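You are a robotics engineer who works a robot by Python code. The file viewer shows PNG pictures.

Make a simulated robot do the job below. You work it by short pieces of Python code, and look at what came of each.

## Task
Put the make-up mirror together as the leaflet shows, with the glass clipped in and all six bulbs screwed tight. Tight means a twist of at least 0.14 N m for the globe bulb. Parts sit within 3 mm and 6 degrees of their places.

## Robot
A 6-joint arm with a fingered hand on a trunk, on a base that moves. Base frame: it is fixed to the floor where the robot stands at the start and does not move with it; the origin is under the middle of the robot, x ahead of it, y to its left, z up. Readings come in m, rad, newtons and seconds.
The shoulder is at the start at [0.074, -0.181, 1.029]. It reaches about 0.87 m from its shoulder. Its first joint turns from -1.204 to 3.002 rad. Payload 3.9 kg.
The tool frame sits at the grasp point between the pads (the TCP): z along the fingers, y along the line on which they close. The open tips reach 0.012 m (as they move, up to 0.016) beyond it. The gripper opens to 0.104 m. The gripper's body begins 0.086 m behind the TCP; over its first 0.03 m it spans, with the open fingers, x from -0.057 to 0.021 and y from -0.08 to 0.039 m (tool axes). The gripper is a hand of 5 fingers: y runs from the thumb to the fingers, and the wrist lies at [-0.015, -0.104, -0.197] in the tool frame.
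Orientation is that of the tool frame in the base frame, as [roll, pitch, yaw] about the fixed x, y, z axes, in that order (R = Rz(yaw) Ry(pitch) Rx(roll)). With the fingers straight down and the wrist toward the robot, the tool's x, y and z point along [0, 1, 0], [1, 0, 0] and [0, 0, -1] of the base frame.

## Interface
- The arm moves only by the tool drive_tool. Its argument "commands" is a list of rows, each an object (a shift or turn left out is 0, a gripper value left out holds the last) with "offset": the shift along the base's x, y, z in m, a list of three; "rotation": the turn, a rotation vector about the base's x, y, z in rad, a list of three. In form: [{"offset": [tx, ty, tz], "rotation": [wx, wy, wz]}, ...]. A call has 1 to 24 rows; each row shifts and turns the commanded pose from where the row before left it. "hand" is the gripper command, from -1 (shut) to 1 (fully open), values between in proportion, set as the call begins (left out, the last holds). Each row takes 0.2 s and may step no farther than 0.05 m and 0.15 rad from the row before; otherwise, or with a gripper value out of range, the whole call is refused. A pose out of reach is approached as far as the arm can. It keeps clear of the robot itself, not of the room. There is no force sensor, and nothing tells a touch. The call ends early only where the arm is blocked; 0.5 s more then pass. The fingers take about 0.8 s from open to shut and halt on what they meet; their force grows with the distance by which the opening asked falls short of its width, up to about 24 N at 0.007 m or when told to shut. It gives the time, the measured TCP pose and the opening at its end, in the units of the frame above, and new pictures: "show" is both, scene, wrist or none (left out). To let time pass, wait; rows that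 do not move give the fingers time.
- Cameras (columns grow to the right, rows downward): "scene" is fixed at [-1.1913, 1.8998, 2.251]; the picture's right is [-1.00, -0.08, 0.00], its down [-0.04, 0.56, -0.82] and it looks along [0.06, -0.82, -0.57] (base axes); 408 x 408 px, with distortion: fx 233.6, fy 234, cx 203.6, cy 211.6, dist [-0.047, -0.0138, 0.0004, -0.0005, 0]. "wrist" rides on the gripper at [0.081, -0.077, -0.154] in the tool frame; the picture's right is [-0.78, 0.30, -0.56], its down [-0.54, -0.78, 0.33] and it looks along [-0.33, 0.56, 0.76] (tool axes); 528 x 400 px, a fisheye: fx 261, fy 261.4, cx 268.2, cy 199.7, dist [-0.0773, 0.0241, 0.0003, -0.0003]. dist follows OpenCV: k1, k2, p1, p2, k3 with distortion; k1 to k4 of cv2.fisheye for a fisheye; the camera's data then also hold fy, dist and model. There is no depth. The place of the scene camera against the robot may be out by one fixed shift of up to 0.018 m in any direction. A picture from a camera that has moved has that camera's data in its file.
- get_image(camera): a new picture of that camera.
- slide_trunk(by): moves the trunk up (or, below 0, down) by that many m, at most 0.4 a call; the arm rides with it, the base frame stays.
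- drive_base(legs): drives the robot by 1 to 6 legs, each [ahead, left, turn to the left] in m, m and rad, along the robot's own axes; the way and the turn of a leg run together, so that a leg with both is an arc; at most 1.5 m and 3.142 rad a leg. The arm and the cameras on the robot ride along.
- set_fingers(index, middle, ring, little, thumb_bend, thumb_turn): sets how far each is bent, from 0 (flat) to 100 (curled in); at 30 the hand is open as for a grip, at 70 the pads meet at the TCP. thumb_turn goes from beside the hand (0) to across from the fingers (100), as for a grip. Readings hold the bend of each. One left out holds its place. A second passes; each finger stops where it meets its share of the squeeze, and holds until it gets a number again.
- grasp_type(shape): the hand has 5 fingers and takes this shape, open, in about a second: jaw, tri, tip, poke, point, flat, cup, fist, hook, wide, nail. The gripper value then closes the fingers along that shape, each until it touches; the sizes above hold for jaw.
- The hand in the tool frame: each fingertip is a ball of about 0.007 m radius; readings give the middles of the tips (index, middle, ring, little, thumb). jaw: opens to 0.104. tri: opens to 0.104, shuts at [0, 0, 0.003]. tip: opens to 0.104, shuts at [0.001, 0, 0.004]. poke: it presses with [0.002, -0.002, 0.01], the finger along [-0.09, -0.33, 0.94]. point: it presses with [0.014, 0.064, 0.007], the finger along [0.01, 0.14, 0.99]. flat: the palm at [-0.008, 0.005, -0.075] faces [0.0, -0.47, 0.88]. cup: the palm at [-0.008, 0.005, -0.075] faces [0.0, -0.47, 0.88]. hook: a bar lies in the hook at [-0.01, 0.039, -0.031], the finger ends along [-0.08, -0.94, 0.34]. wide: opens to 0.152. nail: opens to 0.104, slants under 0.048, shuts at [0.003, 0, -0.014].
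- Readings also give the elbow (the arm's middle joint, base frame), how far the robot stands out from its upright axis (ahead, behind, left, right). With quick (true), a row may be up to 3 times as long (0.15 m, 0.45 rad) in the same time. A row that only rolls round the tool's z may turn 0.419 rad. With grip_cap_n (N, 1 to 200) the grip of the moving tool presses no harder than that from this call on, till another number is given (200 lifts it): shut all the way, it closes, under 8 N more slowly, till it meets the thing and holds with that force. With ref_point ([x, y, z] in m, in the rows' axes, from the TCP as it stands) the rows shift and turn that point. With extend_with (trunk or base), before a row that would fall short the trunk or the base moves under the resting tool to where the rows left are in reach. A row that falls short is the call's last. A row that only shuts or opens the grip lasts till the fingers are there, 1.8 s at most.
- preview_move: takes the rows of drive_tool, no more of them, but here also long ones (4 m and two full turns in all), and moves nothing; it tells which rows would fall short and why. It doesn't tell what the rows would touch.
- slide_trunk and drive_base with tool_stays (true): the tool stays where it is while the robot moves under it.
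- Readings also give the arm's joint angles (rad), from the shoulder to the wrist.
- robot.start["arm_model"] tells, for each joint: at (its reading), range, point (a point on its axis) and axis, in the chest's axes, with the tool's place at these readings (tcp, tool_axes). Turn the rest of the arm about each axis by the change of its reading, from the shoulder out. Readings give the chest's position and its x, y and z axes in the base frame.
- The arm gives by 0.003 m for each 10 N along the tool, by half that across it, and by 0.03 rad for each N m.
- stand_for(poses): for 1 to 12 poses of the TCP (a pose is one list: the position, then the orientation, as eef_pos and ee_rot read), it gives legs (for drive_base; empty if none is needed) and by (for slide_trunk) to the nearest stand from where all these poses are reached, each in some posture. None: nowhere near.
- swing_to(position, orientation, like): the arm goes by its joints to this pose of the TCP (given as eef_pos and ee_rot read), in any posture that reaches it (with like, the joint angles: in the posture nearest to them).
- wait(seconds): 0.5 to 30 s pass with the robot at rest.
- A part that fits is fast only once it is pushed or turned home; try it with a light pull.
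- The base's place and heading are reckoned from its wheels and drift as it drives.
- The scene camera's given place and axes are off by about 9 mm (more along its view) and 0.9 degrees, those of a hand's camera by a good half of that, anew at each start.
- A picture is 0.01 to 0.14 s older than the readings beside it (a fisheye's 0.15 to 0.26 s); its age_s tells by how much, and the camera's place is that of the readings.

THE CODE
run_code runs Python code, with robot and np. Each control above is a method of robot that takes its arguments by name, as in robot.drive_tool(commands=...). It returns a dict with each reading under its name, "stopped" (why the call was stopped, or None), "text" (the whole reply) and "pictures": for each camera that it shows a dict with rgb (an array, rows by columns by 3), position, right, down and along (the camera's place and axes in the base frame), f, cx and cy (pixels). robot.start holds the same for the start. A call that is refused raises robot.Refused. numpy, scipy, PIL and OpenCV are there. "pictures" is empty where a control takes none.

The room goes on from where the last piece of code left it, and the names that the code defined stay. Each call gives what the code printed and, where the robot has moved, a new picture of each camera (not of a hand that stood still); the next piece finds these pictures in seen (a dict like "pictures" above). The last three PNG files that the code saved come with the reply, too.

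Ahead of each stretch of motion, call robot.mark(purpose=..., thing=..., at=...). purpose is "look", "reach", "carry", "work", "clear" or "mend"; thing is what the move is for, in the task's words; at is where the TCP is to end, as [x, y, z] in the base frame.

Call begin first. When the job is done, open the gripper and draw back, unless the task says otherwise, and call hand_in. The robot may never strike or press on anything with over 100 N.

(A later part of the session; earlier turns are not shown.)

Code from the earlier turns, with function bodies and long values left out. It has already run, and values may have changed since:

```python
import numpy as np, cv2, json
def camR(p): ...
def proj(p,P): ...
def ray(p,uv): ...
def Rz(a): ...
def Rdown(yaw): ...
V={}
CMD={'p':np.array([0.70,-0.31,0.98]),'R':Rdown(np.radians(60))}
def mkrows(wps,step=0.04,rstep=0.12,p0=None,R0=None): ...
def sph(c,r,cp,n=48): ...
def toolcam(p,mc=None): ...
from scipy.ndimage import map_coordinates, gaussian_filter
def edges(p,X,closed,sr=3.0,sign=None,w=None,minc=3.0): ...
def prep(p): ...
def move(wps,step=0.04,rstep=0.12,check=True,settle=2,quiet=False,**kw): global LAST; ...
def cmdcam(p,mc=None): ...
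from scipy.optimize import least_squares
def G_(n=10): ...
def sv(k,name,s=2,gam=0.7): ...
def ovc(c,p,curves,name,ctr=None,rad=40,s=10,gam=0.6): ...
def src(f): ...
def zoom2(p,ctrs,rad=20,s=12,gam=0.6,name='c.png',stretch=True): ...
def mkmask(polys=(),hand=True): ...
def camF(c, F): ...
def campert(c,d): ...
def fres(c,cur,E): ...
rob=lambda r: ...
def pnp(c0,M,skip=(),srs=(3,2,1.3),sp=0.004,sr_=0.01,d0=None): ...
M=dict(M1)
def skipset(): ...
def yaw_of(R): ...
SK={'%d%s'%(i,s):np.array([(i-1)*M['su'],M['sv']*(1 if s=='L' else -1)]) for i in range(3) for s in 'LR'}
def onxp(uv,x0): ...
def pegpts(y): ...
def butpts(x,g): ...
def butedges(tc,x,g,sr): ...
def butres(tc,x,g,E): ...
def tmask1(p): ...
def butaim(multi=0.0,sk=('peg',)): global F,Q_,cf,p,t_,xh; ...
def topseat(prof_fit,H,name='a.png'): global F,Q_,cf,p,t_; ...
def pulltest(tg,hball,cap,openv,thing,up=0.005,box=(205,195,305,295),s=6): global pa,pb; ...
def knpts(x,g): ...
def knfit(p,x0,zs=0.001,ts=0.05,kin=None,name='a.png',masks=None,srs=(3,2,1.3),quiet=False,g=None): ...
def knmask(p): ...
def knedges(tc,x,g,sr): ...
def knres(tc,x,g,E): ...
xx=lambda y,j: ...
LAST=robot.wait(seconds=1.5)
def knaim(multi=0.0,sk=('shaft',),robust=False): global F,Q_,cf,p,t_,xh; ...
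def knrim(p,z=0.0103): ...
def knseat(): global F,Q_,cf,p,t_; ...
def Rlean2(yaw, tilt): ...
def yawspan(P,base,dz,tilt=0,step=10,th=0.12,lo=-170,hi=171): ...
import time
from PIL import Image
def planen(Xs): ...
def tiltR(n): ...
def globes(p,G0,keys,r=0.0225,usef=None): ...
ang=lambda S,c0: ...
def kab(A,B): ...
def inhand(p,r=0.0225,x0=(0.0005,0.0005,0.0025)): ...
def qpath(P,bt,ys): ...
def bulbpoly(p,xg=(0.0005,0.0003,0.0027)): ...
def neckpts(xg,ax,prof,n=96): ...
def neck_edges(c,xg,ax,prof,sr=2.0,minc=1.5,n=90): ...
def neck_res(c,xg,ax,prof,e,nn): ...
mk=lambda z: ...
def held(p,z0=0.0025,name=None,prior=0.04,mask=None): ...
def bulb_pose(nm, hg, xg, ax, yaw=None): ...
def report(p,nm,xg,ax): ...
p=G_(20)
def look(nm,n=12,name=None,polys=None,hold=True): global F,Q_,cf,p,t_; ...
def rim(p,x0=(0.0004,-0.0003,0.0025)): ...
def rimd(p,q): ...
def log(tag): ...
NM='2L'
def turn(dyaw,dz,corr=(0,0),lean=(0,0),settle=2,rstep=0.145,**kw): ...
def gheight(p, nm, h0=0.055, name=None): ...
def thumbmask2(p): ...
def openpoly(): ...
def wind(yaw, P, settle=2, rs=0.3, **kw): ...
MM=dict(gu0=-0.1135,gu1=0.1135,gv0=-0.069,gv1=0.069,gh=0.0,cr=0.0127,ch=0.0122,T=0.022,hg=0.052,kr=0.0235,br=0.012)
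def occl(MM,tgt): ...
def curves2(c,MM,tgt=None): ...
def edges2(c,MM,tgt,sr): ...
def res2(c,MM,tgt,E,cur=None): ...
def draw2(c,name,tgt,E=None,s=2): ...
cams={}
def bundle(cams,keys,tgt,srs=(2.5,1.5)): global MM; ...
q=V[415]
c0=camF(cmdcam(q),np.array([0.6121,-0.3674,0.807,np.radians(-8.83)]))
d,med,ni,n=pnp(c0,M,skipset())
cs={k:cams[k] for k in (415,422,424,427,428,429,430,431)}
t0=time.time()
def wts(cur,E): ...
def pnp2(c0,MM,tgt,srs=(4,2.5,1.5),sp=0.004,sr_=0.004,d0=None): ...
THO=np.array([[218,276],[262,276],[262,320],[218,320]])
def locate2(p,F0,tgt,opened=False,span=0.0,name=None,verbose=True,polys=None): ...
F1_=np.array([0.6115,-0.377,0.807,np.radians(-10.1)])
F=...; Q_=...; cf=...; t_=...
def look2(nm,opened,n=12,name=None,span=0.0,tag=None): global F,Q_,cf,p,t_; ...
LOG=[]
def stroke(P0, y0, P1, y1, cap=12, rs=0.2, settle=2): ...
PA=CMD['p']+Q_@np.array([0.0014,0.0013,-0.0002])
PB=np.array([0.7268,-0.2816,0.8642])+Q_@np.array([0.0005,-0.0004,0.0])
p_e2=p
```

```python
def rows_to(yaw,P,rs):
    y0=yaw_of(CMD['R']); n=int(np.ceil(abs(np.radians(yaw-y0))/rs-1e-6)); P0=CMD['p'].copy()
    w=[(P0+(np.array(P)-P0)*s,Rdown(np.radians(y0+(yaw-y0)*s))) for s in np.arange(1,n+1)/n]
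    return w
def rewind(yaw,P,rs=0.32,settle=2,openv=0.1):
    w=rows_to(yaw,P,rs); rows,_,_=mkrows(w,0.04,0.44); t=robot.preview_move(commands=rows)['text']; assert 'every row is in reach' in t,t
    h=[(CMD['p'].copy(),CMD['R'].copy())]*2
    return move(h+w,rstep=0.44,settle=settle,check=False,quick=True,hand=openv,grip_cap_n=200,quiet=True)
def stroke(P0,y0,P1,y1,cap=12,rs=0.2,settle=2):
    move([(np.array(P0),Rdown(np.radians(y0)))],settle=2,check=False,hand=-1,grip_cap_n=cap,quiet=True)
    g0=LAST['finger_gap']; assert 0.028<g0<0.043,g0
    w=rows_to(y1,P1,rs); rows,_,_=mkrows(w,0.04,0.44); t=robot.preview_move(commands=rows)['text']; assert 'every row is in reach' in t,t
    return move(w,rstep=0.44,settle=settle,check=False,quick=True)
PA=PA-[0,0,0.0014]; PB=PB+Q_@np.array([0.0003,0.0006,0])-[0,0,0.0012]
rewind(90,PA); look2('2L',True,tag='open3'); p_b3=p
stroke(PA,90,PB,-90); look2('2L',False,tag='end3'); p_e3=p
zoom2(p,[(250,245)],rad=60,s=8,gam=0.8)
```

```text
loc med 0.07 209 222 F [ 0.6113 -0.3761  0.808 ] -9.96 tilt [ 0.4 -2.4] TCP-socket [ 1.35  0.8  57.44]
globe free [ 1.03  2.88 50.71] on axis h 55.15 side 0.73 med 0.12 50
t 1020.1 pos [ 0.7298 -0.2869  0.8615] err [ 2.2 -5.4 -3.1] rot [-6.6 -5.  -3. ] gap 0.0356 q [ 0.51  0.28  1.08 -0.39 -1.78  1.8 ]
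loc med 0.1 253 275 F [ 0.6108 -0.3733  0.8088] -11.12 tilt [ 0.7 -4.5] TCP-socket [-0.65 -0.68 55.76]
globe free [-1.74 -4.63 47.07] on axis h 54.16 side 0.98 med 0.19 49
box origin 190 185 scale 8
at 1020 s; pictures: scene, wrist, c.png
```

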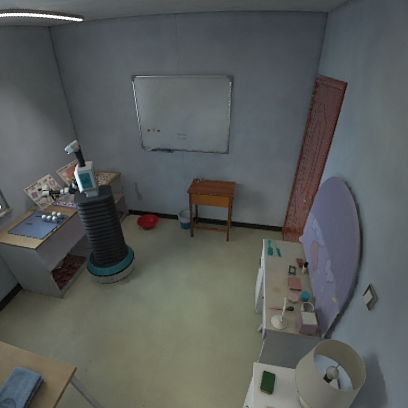

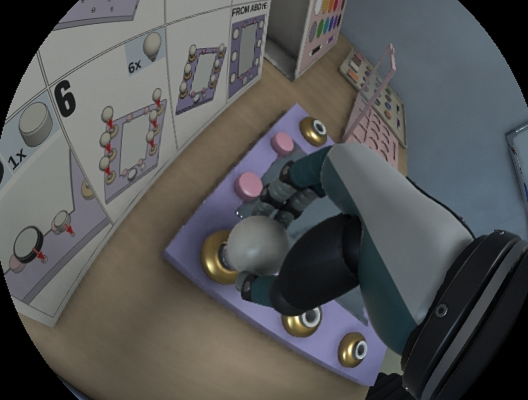

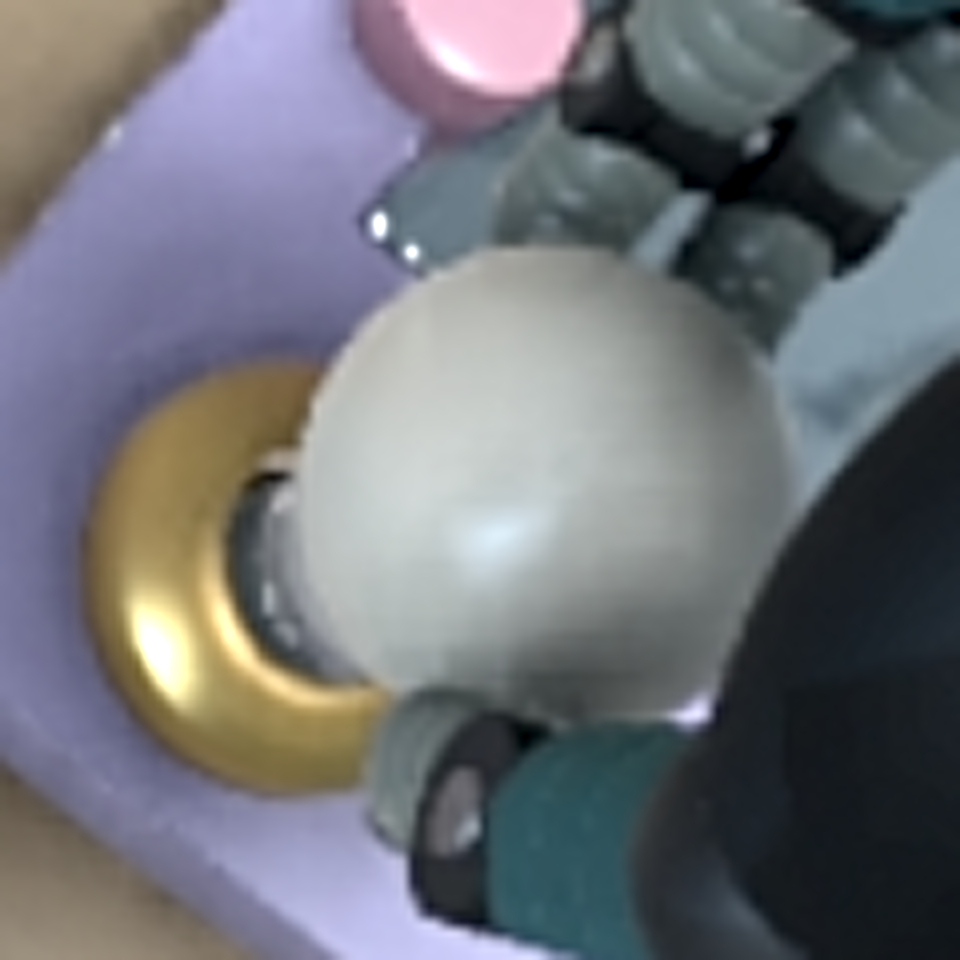

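```python
def gray8(p): return (np.clip(p['rgb'].mean(2)/255.,0,1)**0.7*255).astype(np.uint8)
def relmove(pa_,ca,pb_,cb,polyl,plane):
    # features on a fixed plane (frame axes of picture a); how far the frame moved against them
    m=np.zeros((400,528),np.uint8); cv2.fillPoly(m,[np.array(polyl,np.int32)],255)
    a=cv2.goodFeaturesToTrack(gray8(pa_),150,0.02,5,mask=m); b,st,_=cv2.calcOpticalFlowPyrLK(gray8(pa_),gray8(pb_),a,None,winSize=(13,13),maxLevel=2)
    a=a[st[:,0]==1,0]; b=b[st[:,0]==1,0]; d=ray(ca,a); X=ca['position']+d*(((plane[0]-ca['position'])@plane[1])/(d@plane[1]))[:,None]
    print('features',len(a),'predicted by frame: rms',np.round(np.sqrt(np.mean((proj(cb,X)-b)**2)),2),'raw flow',np.round(np.sqrt(np.mean((a-b)**2)),2))
    s=least_squares(lambda y: rob(((proj(cb,(X-np.r_[SK[NM],0])@Rz(y[2]).T+np.r_[SK[NM]+y[:2],0]))-b).ravel()/0.2),np.zeros(3),x_scale=0.001)
    print('frame moved (mm, mm, mrad)',np.round(-s.x*1000,2))
ca=locate2(p_e2,F,'2L')[0]; cb=locate2(p_e3,F,'2L')[0]
relmove(p_e2,ca,p_e3,cb,[(10,250),(60,60),(140,5),(255,5),(250,90),(60,290)],(np.array([0.225,0,-0.02]),np.array([-0.88,0,0.47])))
for q in (p_e2,p_e3): print(q['tips'][[0,1,4]],q['bend'])
```

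```text
loc med 0.09 254 275 F [ 0.6128 -0.3758  0.8084] -10.0 tilt [0.2 2.9] TCP-socket [-1.09 -1.43 57.38]
loc med 0.1 251 275 F [ 0.6108 -0.3733  0.8088] -11.15 tilt [ 1.  -4.8] TCP-socket [-0.73 -0.63 55.78]
features 147 predicted by frame: rms 0.67 raw flow 3.52
frame moved (mm, mm, mrad) [-0.61  0.7   1.42]
[[ 0.0086  0.0242  0.0042]
 [-0.0091  0.023   0.0029]
 [ 0.0005 -0.0281  0.0026]] [57.0, 58.0, 100.0, 100.0, 55.0, 100.0]
[[ 0.0101  0.0249  0.0039]
 [-0.0092  0.0242  0.0039]
 [-0.0005 -0.0269  0.0032]] [56.0, 57.0, 100.0, 100.0, 55.0, 100.0]
at 1020 s; pictures: none, as the robot has not moved
```

```python
move([],check=False,settle=3,hand=0.1,grip_cap_n=200)
look2('2L',True,tag='rel3'); p_r3=p
PA=PA-[0,0,0.0015]+Q_@np.array([-0.0008,-0.0004,0])
w=rows_to(90,PA,0.32); move(w,rstep=0.44,settle=2,check=False,quick=True)
look2('2L',True,tag='open4'); p_b4=p
zoom2(p,[(250,245)],rad=60,s=8,gam=0.8)
```

```text
t 1022.0 pos [ 0.7298 -0.2853  0.8614] err [ 2.2 -3.8 -3.2] rot [-3.6  1.  -2. ] gap 0.0575 q [ 0.51  0.28  1.08 -0.39 -1.78  1.8 ]
loc med 0.08 246 262 F [ 0.6118 -0.3764  0.8087] -9.84 tilt [ 0.6 -4.1] TCP-socket [ 0.33 -0.   55.85]
globe free [-0.82 -1.26 51.55] on axis h 53.73 side 0.03 med 0.19 58
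t 1024.7 pos [ 0.7284 -0.2849  0.8599] err [ 0.9 -3.9 -4. ] rot [ 4.6 -5.  -0.6] gap 0.0575 q [ 0.52  0.72  0.99  1.25 -1.57 -1.49]
loc med 0.08 210 220 F [ 0.6108 -0.3776  0.8095] -9.99 tilt [ 1.  -0.1] TCP-socket [ 0.69  1.87 54.44]
globe free [ 0.86  2.47 50.16] on axis h 53.9 side 0.67 med 0.08 49
box origin 190 185 scale 8
at 1025 s; pictures: scene, wrist, c.png
```

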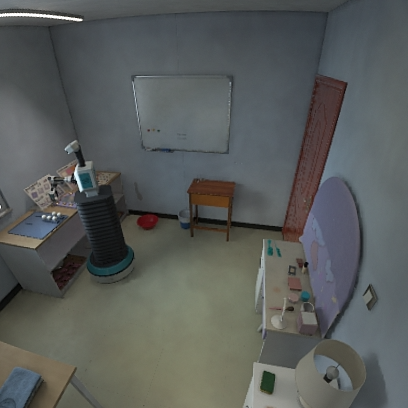

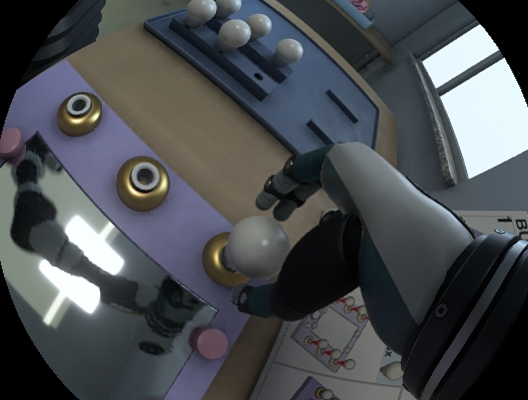

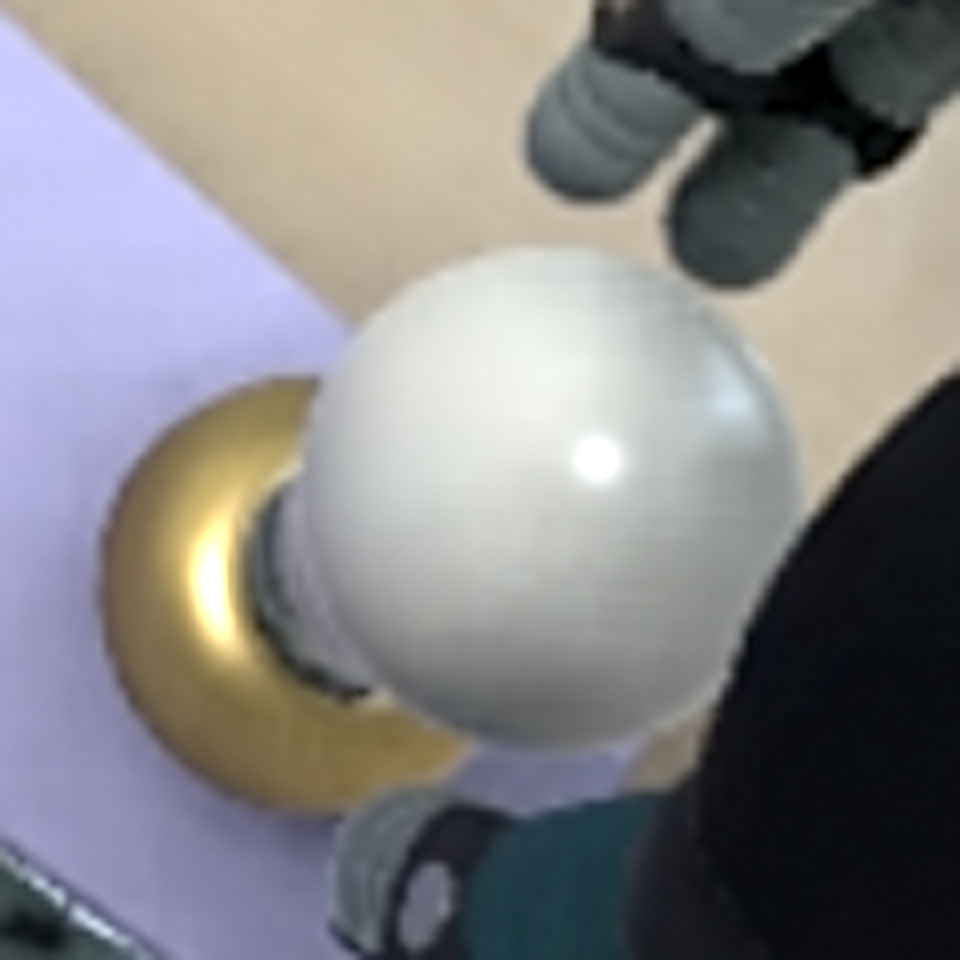

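```python
PA=CMD['p']+Q_@np.array([-0.0002,-0.001,0.0012])
stroke(PA,90,PA+[0,0,-0.0002],45,cap=12,rs=0.14)
look2('2L',False,tag='end4',n=20); p_e4=p
zoom2(p,[(250,245)],rad=60,s=8,gam=0.8)
```

```text
t 1027.5 pos [ 0.7305 -0.2858  0.8615] err [ 3.3 -3.8 -3.4] rot [ 1.1 -2.5 -7.2] gap 0.0356 q [ 0.09  0.82  1.51  1.09 -1.02 -0.46]
loc med 0.16 140 153 F [ 0.6114 -0.3768  0.8092] -10.1 tilt [-9.7  1.1] TCP-socket [ 0.36  0.25 55.66]
globe free [ 0.71 -0.07 53.34] on axis h 54.35 side 0.2 med 0.07 40
box origin 190 185 scale 8
at 1028 s; pictures: scene, wrist, c.png
```

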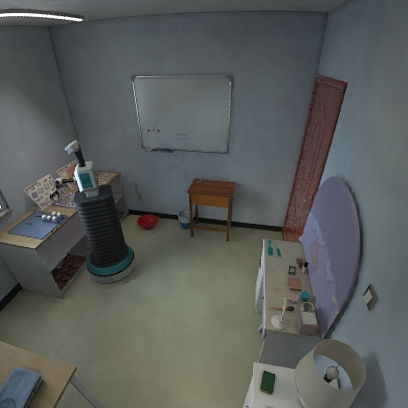

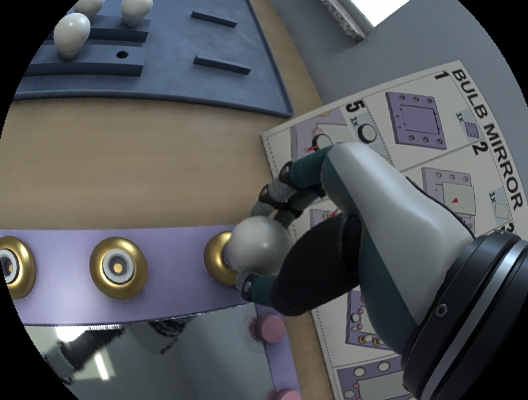

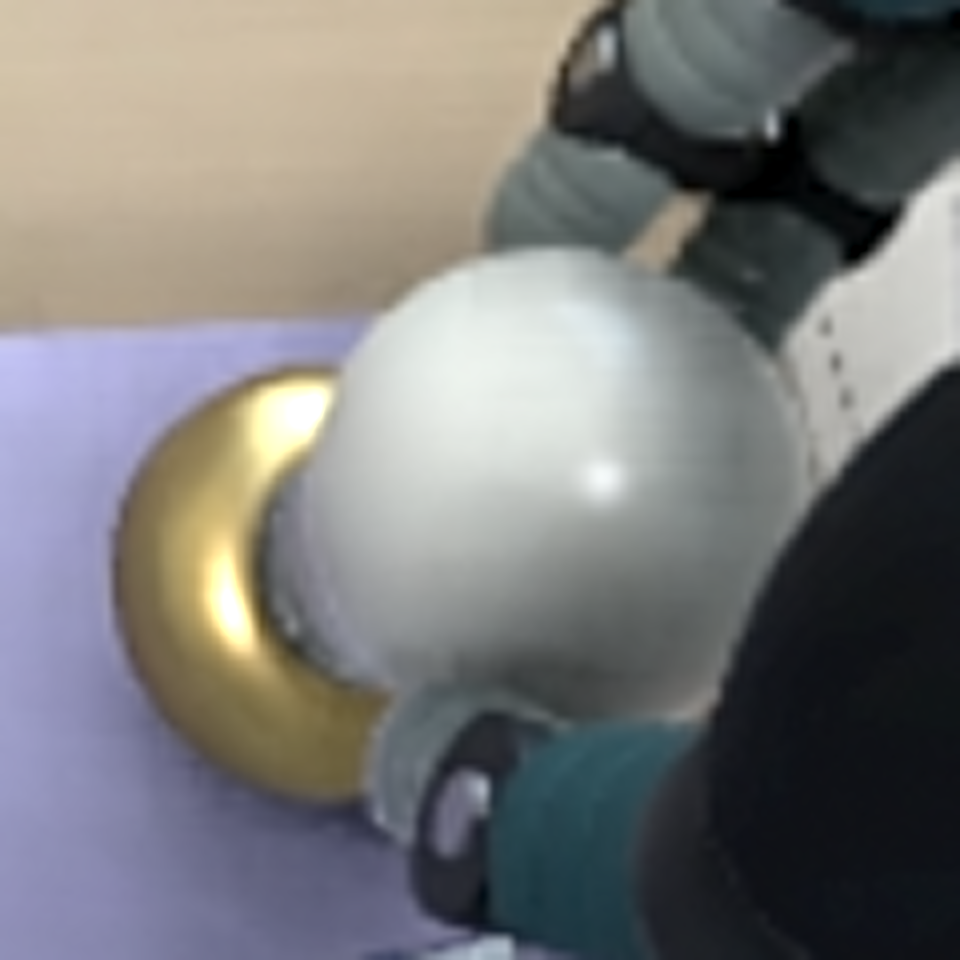

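```python
PB4=PB+[0,0,-0.0005]
w=rows_to(-90,PB4,0.18); move(w,rstep=0.44,settle=2,check=False,quick=True)
look2('2L',False,tag='end4',n=20); p_e4=p
zoom2(p,[(250,245)],rad=60,s=8,gam=0.8)
print(p['tips'][[0,1,4]],p['bend'])
```

```text
t 1030.8 pos [ 0.7302 -0.2858  0.861 ] err [ 2.6 -4.3 -3.1] rot [ 2.6 -1.  -5. ] gap 0.0343 q [ 0.51  0.28  1.08 -0.38 -1.78  1.8 ]
loc med 0.1 258 273 F [ 0.611 -0.375  0.809] -10.68 tilt [-2.1  1.4] TCP-socket [-0.05 -0.05 55.09]
globe free [-2.76 -6.7  42.76] on axis h 53.18 side 1.31 med 0.21 48
box origin 190 185 scale 8
[[ 0.0098  0.0244  0.0038]
 [-0.0089  0.0252  0.0042]
 [-0.0011 -0.0268  0.003 ]] [57.0, 56.0, 100.0, 100.0, 56.0, 100.0]
at 1031 s; pictures: scene, wrist, c.png
```

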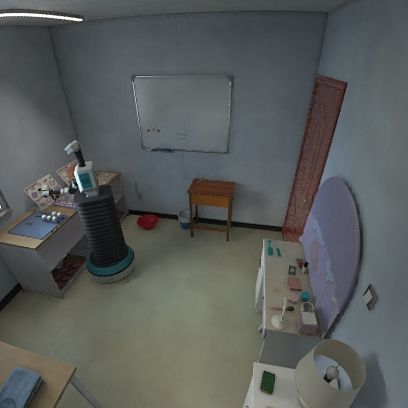

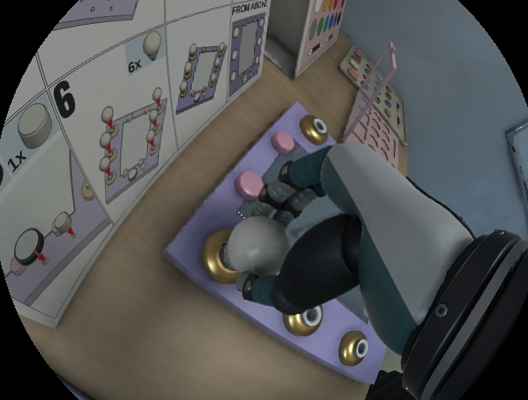

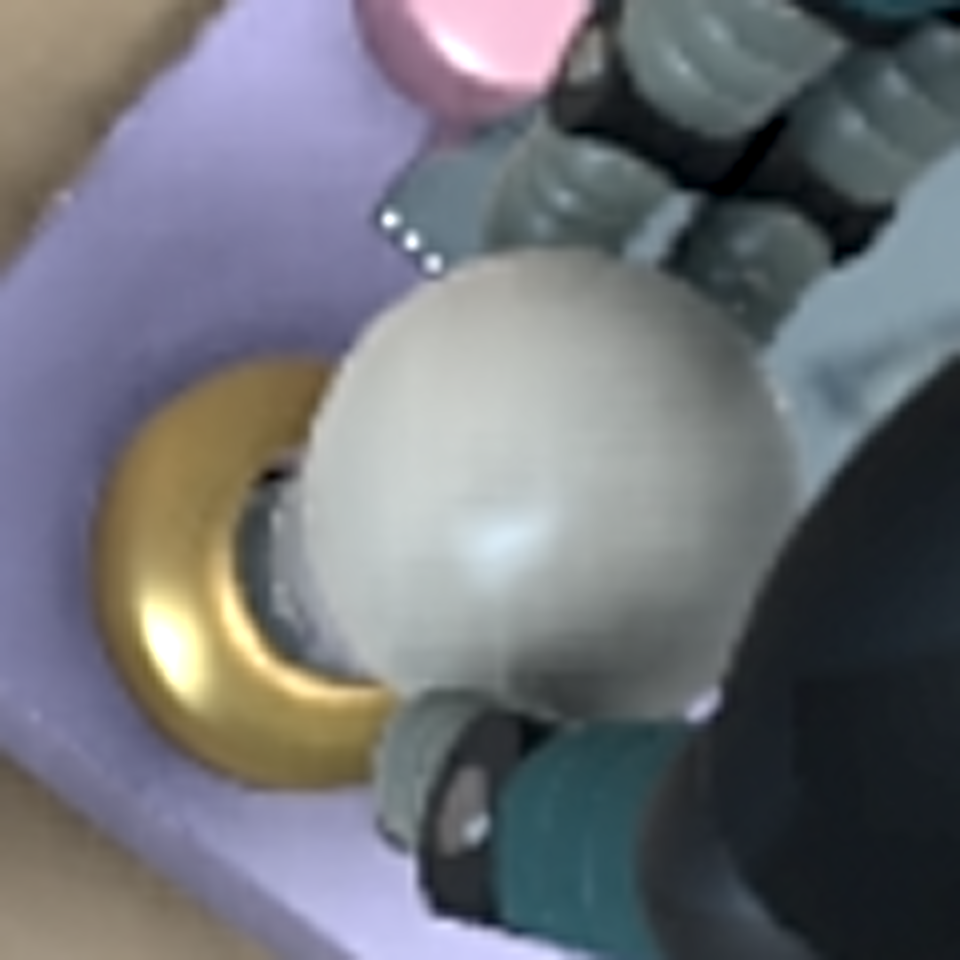

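```python
def gh2(cf,nm,h0,opened,draw=False):
    c=dict(cf); c.pop('mask',None); x=np.array([h0,0.,0.0225])
    cp=c['position']; side=np.cross(np.r_[SK[nm]-cp[:2],0],[0,0,1]); side/=np.linalg.norm(side)
    X=lambda x: np.r_[SK[nm],x[0]]+side*x[1]
    for sr in (3,1.5,1.0):
        S=sph(X(x),x[2],cp,120); a=ang(proj(c,S),proj(c,X(x)[None])[0])
        use=((a>-165)&(a<-8))|((a>58)&(a<(135 if opened else 72)))
        i,e,n,st=edges(c,S,True,sr,minc=5); m=use[i]; i,e,n=i[m],e[m],n[m]
        s=least_squares(lambda x: np.r_[rob(np.sum((proj(c,sph(X(x),x[2],cp,120)[i])-e)*n,1)/0.2),x[1]/0.0003,(x[2]-0.0223)/0.0001],x,x_scale=0.001); x=s.x
    gh2.med=np.median(np.abs(s.fun[:len(i)]))*0.2; gh2.n=len(i)
    if draw:
        im=ovc(c,c,[sph(X(x),x[2],cp,120)],None,ctr=(250,248),rad=45,s=6,gam=0.6)
        for q in e: cv2.circle(im,(int((q[0]-205+0.5)*6),int((q[1]-203+0.5)*6)),1,(0,255,0),-1)
        gh2.im=im
    return x
ims=[]
for k,opened in [(425,0),(426,0),(429,0),(430,1),(431,1)]+[(l['k'],l['tag'][:3] in('ope','rel')) for l in LOG]:
    c_,F_,_,_=locate2(V[k],F,'2L',opened=opened,verbose=False); x=gh2(c_,'2L',0.055,opened,True); ims.append(gh2.im)
    print(k,round(yaw_of(V[k]['cR'])),'open' if opened else 'shut',np.round(x*1000,2),round(gh2.med,2),gh2.n,'yaw',round(np.degrees(F_[3]),2))
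Image.fromarray(np.vstack([np.hstack(ims[-6:-3]),np.hstack(ims[-3:])])).save('b.png')
```

```text
425 87 shut [58.21 -0.15 22.4 ] 0.11 46 yaw -10.04
426 87 shut [58.31 -0.06 22.37] 0.11 52 yaw -10.08
429 -91 shut [57.54  0.24 22.25] 0.12 49 yaw -9.76
430 -91 open [57.12 -0.   22.25] 0.11 63 yaw -9.75
431 89 open [56.69 -0.58 22.  ] 0.14 63 yaw -9.98
432 -90 shut [55.8  -0.11 22.15] 0.11 53 yaw -9.99
433 90 open [55.17 -0.63 21.95] 0.11 55 yaw -9.97
434 -90 shut [54.33 -0.06 22.26] 0.11 50 yaw -11.14
435 -90 open [53.74 -0.03 22.19] 0.13 70 yaw -9.83
436 90 open [53.83 -0.64 22.  ] 0.1 59 yaw -10.0
437 45 shut [54.37  0.13 22.31] 0.08 46 yaw -10.12
438 -90 shut [52.94  0.01 22.19] 0.12 48 yaw -10.69
at 1031 s; pictures: b.png
```

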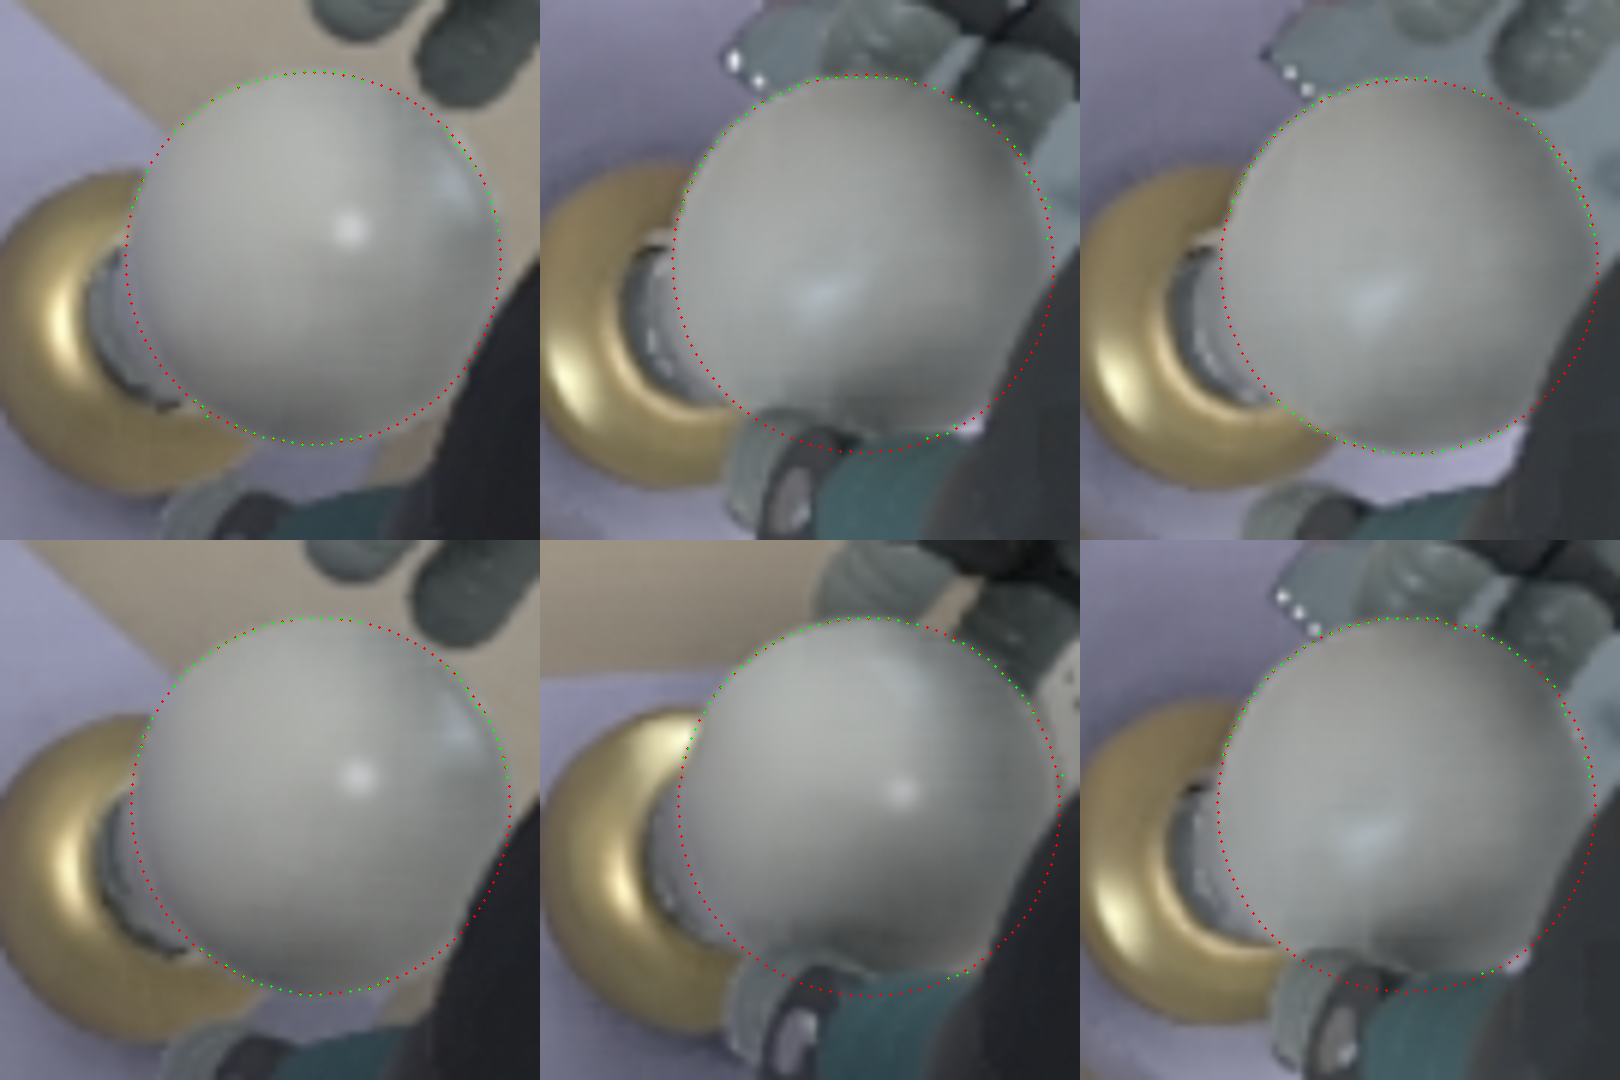

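```python
def look2(nm,opened,n=12,name=None,span=0.0,tag=None):
    global p,cf,F,Q_,t_
    p=G_(n); cf,F,Q_,t_=locate2(p,F,nm,opened,span=span,name=name); x=gh2(cf,nm,look2.h,opened,True); h=x[0]; look2.h=h
    print('   ',tag,'globe h',round(h*1000,2),'side',round(x[1]*1000,2),'r',round(x[2]*1000,2),'med',round(gh2.med,2),gh2.n)
    LOG.append(dict(nm=nm,tag=tag,k=p['k'],yaw=yaw_of(CMD['R']),Q=Q_.copy(),t=t_.copy(),cp=CMD['p'].copy(),cR=CMD['R'].copy(),F=F.copy(),h=h)); return h
look2.h=0.0529
PA=PA-[0,0,0.0014]; PB=PB4-[0,0,0.0014]
rewind(90,PA); look2('2L',True,tag='open5')
stroke(PA,90,PB,-90); look2('2L',False,tag='end5')
zoom2(p,[(250,245)],rad=60,s=8,gam=0.8)
```

```text
loc med 0.08 206 220 F [ 0.6107 -0.3779  0.8097] -9.91 tilt [-0.4  1.9] TCP-socket [ 0.81  0.97 54.03]
    open5 globe h 52.42 side -0.53 r 21.98 med 0.1 58
t 1040.2 pos [ 0.7286 -0.2873  0.8599] err [ 1.  -5.8 -2.8] rot [ 1.6 -1.  -5. ] gap 0.0348 q [ 0.51  0.28  1.08 -0.38 -1.77  1.81]
loc med 0.09 258 271 F [ 0.6126 -0.3762  0.8097] -9.91 tilt [ 0.9 -0.8] TCP-socket [-0.54 -0.33 53.  ]
    end5 globe h 51.38 side -0.06 r 22.16 med 0.13 52
box origin 190 185 scale 8
at 1040 s; pictures: scene, wrist, c.png
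```

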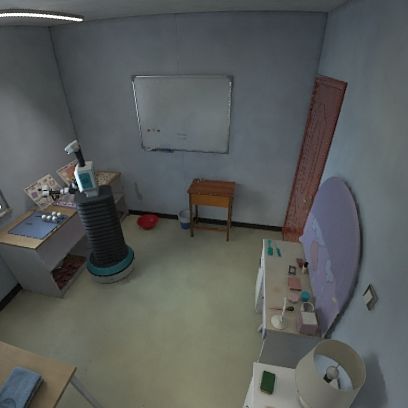

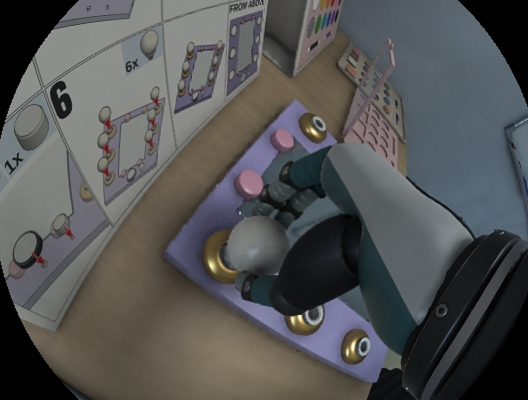

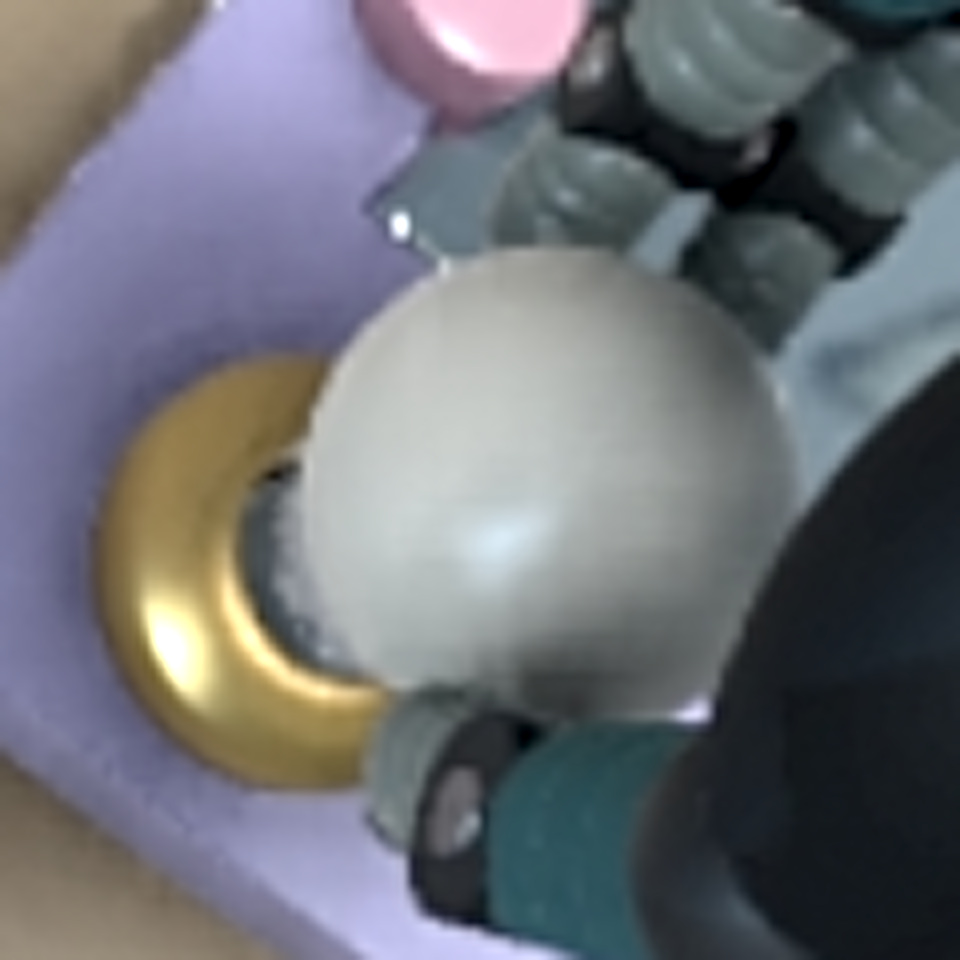

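```python
PA=PA-[0,0,0.0012]; PB=PB-[0,0,0.0012]
rewind(90,PA); look2('2L',True,tag='open6')
stroke(PA,90,PB,-90); look2('2L',False,tag='end6')
zoom2(p,[(250,245)],rad=60,s=8,gam=0.8)
```

```text
loc med 0.07 214 221 F [ 0.6108 -0.3776  0.8094] -10.07 tilt [-1.7 -1.3] TCP-socket [ 0.42  1.1  53.12]
    open6 globe h 51.28 side -0.09 r 22.37 med 0.12 45
t 1049.8 pos [ 0.7292 -0.2889  0.8571] err [ 1.6 -7.4 -4.4] rot [ 1.6 -4.   0. ] gap 0.034 q [ 0.5   0.28  1.08 -0.38 -1.77  1.8 ]
loc med 0.08 257 277 F [ 0.611  -0.3741  0.8098] -10.8 tilt [1.1 1.2] TCP-socket [-0.28 -0.79 51.75]
    end6 globe h 50.22 side -0.07 r 22.24 med 0.11 51
box origin 190 185 scale 8
at 1050 s; pictures: scene, wrist, c.png
```

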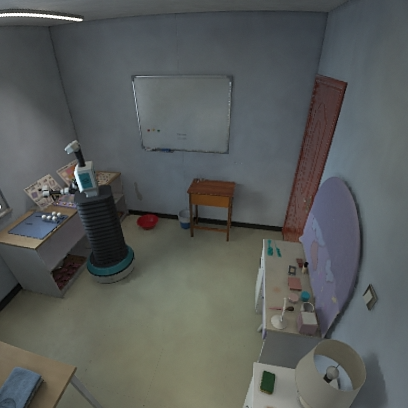

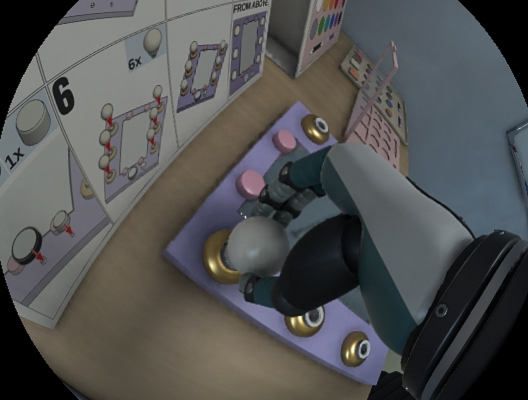

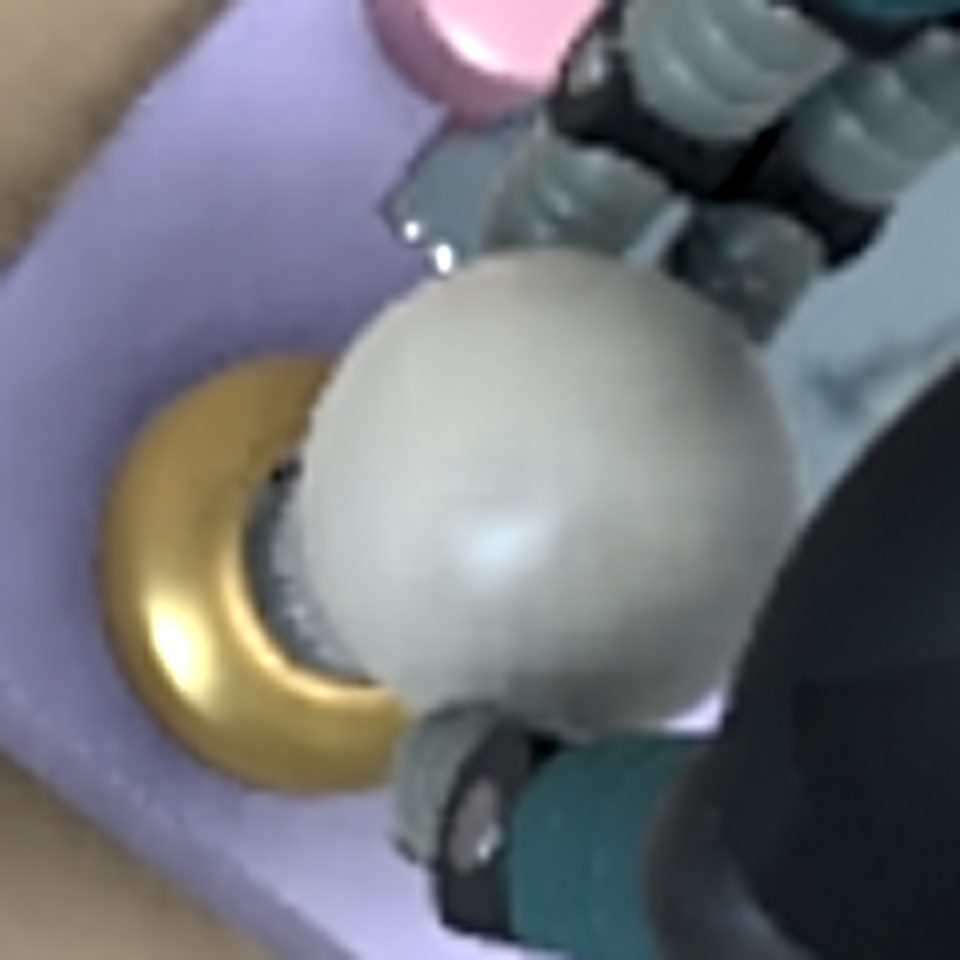

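```python
def tshift(p,q,box=(238,272,268,306)):
    x0,y0,x1,y1=box; g=lambda a: gaussian_filter(np.log(a['rgb'].mean(2)+8.),0.6).astype(np.float32)
    A=g(q); B=g(p); yy,xx=np.mgrid[y0:y1,x0:x1]; m=tshift.m if box[0]==238 else np.ones(yy.shape,bool); a=A[y0:y1,x0:x1][m]; a=(a-a.mean())/a.std(); best_=(-9,0,0)
    for dx in np.arange(-3,9,0.1):
        for dy in np.arange(-3,6,0.1):
            b=map_coordinates(B,[yy[m]+dy,xx[m]+dx],order=1); s=np.mean(a*(b-b.mean()))/b.std()
            if s>best_[0]: best_=(s,dx,dy)
    return np.round(best_,2)
m=np.zeros((400,528),np.uint8); cv2.fillPoly(m,[np.array([[243,280],[250,277],[266,279],[266,300],[248,298],[242,292]],np.int32)],1); tshift.m=m[272:306,238:268]>0
p_e5=V[LOG[-3]['k']]; p_e6=p
for nm_,q in [('e2',p_e2),('e3',p_e3),('e4',p_e4),('e6',p_e6)]: print(nm_,tshift(q,p_e5),q['tips'][[0,1,4]].ravel(),q['bend'])
ct=prep(toolcam(p)); print('px per mm of tool x,y,z at the thumb',[np.round((proj(ct,(np.array([0,-0.032,-0.005])+0.001*e)[None])-proj(ct,np.array([[0,-0.032,-0.005]])))[0],2) for e in np.eye(3)])
w=rows_to(-102,PB,0.11); move(w,rstep=0.44,settle=2)
look2('2L',False,tag='end6b'); print(tshift(p,p_e5),p['tips'][[0,1,4]].ravel(),p['bend'])
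zoom2(p,[(250,245)],rad=60,s=8,gam=0.8)
```

```text
e2 [ 0.98 -0.6   1.  ] [ 0.0086  0.0242  0.0042 -0.0091  0.023   0.0029  0.0005 -0.0281  0.0026] [57.0, 58.0, 100.0, 100.0, 55.0, 100.0]
e3 [1.  0.1 0.2] [ 0.0101  0.0249  0.0039 -0.0092  0.0242  0.0039 -0.0005 -0.0269  0.0032] [56.0, 57.0, 100.0, 100.0, 55.0, 100.0]
e4 [ 0.98  1.1  -0.1 ] [ 0.0098  0.0244  0.0038 -0.0089  0.0252  0.0042 -0.0011 -0.0268  0.003 ] [57.0, 56.0, 100.0, 100.0, 56.0, 100.0]
e6 [0.98 2.6  1.8 ] [ 0.0088  0.0242  0.0041 -0.0075  0.0244  0.0033 -0.0016 -0.0273  0.0029] [57.0, 57.0, 100.0, 100.0, 57.0, 100.0]
px per mm of tool x,y,z at the thumb [array([-1.27, -0.63]), array([ 0.5 , -1.37]), array([-0.77,  0.09])]
t 1050.8 pos [ 0.7288 -0.2885  0.857 ] err [ 1.2 -7.  -4.5] rot [-0.6  0.1  1.4] gap 0.034 q [ 0.6   0.28  0.93 -0.36 -1.83  1.98]
loc med 0.18 138 156 F [ 0.612  -0.3768  0.8083] -10.09 tilt [0.7 1.7] TCP-socket [-0.34  0.49 53.15]
    end6b globe h 50.19 side -0.0 r 22.26 med 0.16 49
[0.95 2.4  1.5 ] [ 0.0088  0.0242  0.0041 -0.0075  0.0244  0.0033 -0.0016 -0.0273  0.0029] [56.0, 57.0, 100.0, 100.0, 57.0, 100.0]
box origin 190 185 scale 8
at 1051 s; pictures: scene, wrist, c.png
```

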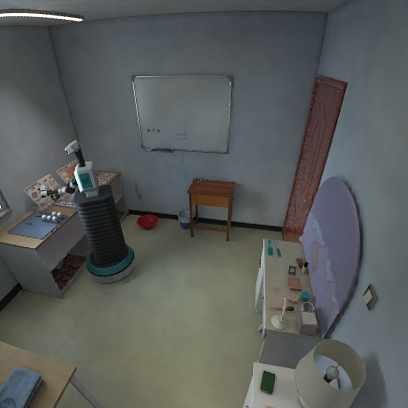

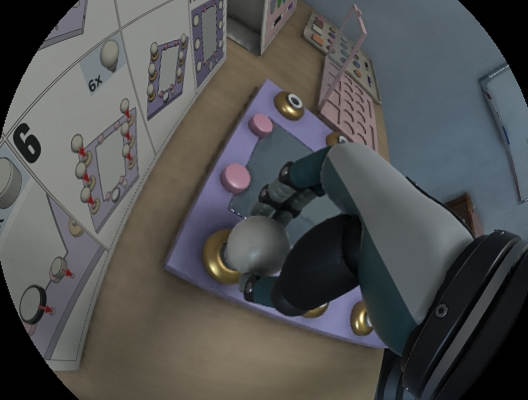

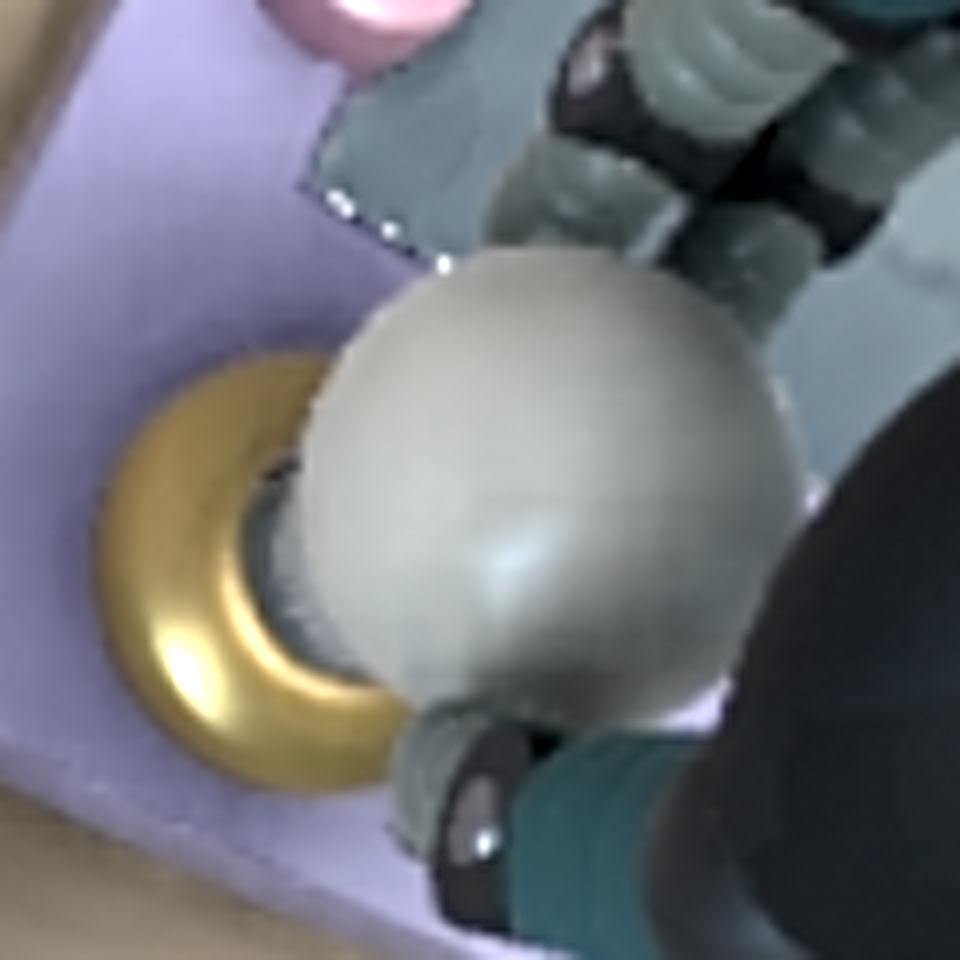

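```python
seq=[('12',p)]
move([(CMD['p'],CMD['R'])]+rows_to(-110,PB,0.07),rstep=0.44,settle=2,hand=-1,grip_cap_n=20)
p=G_(20); seq.append(('20',p)); print(tshift(p,p_e5),p['tips'][[0,1,4]].ravel(),p['bend'])
zoom2(p,[(250,245)],rad=60,s=8,gam=0.8)
for cap in (12,6):
    move([],check=False,settle=3,hand=-1,grip_cap_n=cap)
    p=G_(20); seq.append((str(cap),p)); print(cap,tshift(p,p_e5),p['tips'][[0,1,4]].ravel(),p['bend'])
robot.mark(purpose='clear',thing='bulb',at=list(np.round(CMD['p']+[0,0,0.06],3)))
move([],check=False,settle=3,hand=0.1,grip_cap_n=200)
p=G_(20); seq.append(('0',p)); sv(p['k'],'a.png')
```

```text
t 1052.0 pos [ 0.7291 -0.2848  0.8574] err [ 1.5 -3.3 -4.1] rot [-2.8 -0.1  9.1] gap 0.0322 q [ 0.66  0.28  0.83 -0.33 -1.86  2.1 ]
[0.92 4.6  1.3 ] [ 0.0088  0.0242  0.0041 -0.0087  0.0242  0.0042 -0.0045 -0.0264  0.0028] [57.0, 57.0, 100.0, 100.0, 58.0, 100.0]
box origin 190 185 scale 8
t 1053.1 pos [ 0.7277 -0.2864  0.8577] err [ 0.1 -4.9 -3.8] rot [-2.1  1.8  7.1] gap 0.0344 q [ 0.66  0.28  0.83 -0.33 -1.86  2.1 ]
12 [0.95 2.8  1.3 ] [ 0.0088  0.0242  0.0041 -0.0087  0.0242  0.0042 -0.0019 -0.0265  0.0023] [57.0, 57.0, 100.0, 100.0, 58.0, 100.0]
t 1054.2 pos [ 0.7282 -0.2863  0.8578] err [ 0.6 -4.8 -3.7] rot [-0.8  2.4  3.1] gap 0.0356 q [ 0.66  0.28  0.83 -0.33 -1.86  2.1 ]
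6 [0.93 0.9  1.8 ] [ 0.0089  0.0248  0.004  -0.009   0.0251  0.0041 -0.0006 -0.028   0.0034] [56.0, 57.0, 100.0, 100.0, 56.0, 100.0]
t 1056.0 pos [ 0.7301 -0.285   0.8572] err [ 2.5 -3.5 -4.3] rot [-1.2  1.5 -2.9] gap 0.0586 q [ 0.67  0.28  0.82 -0.33 -1.86  2.11]
at 1056 s; pictures: scene, wrist, c.png, a.png
```

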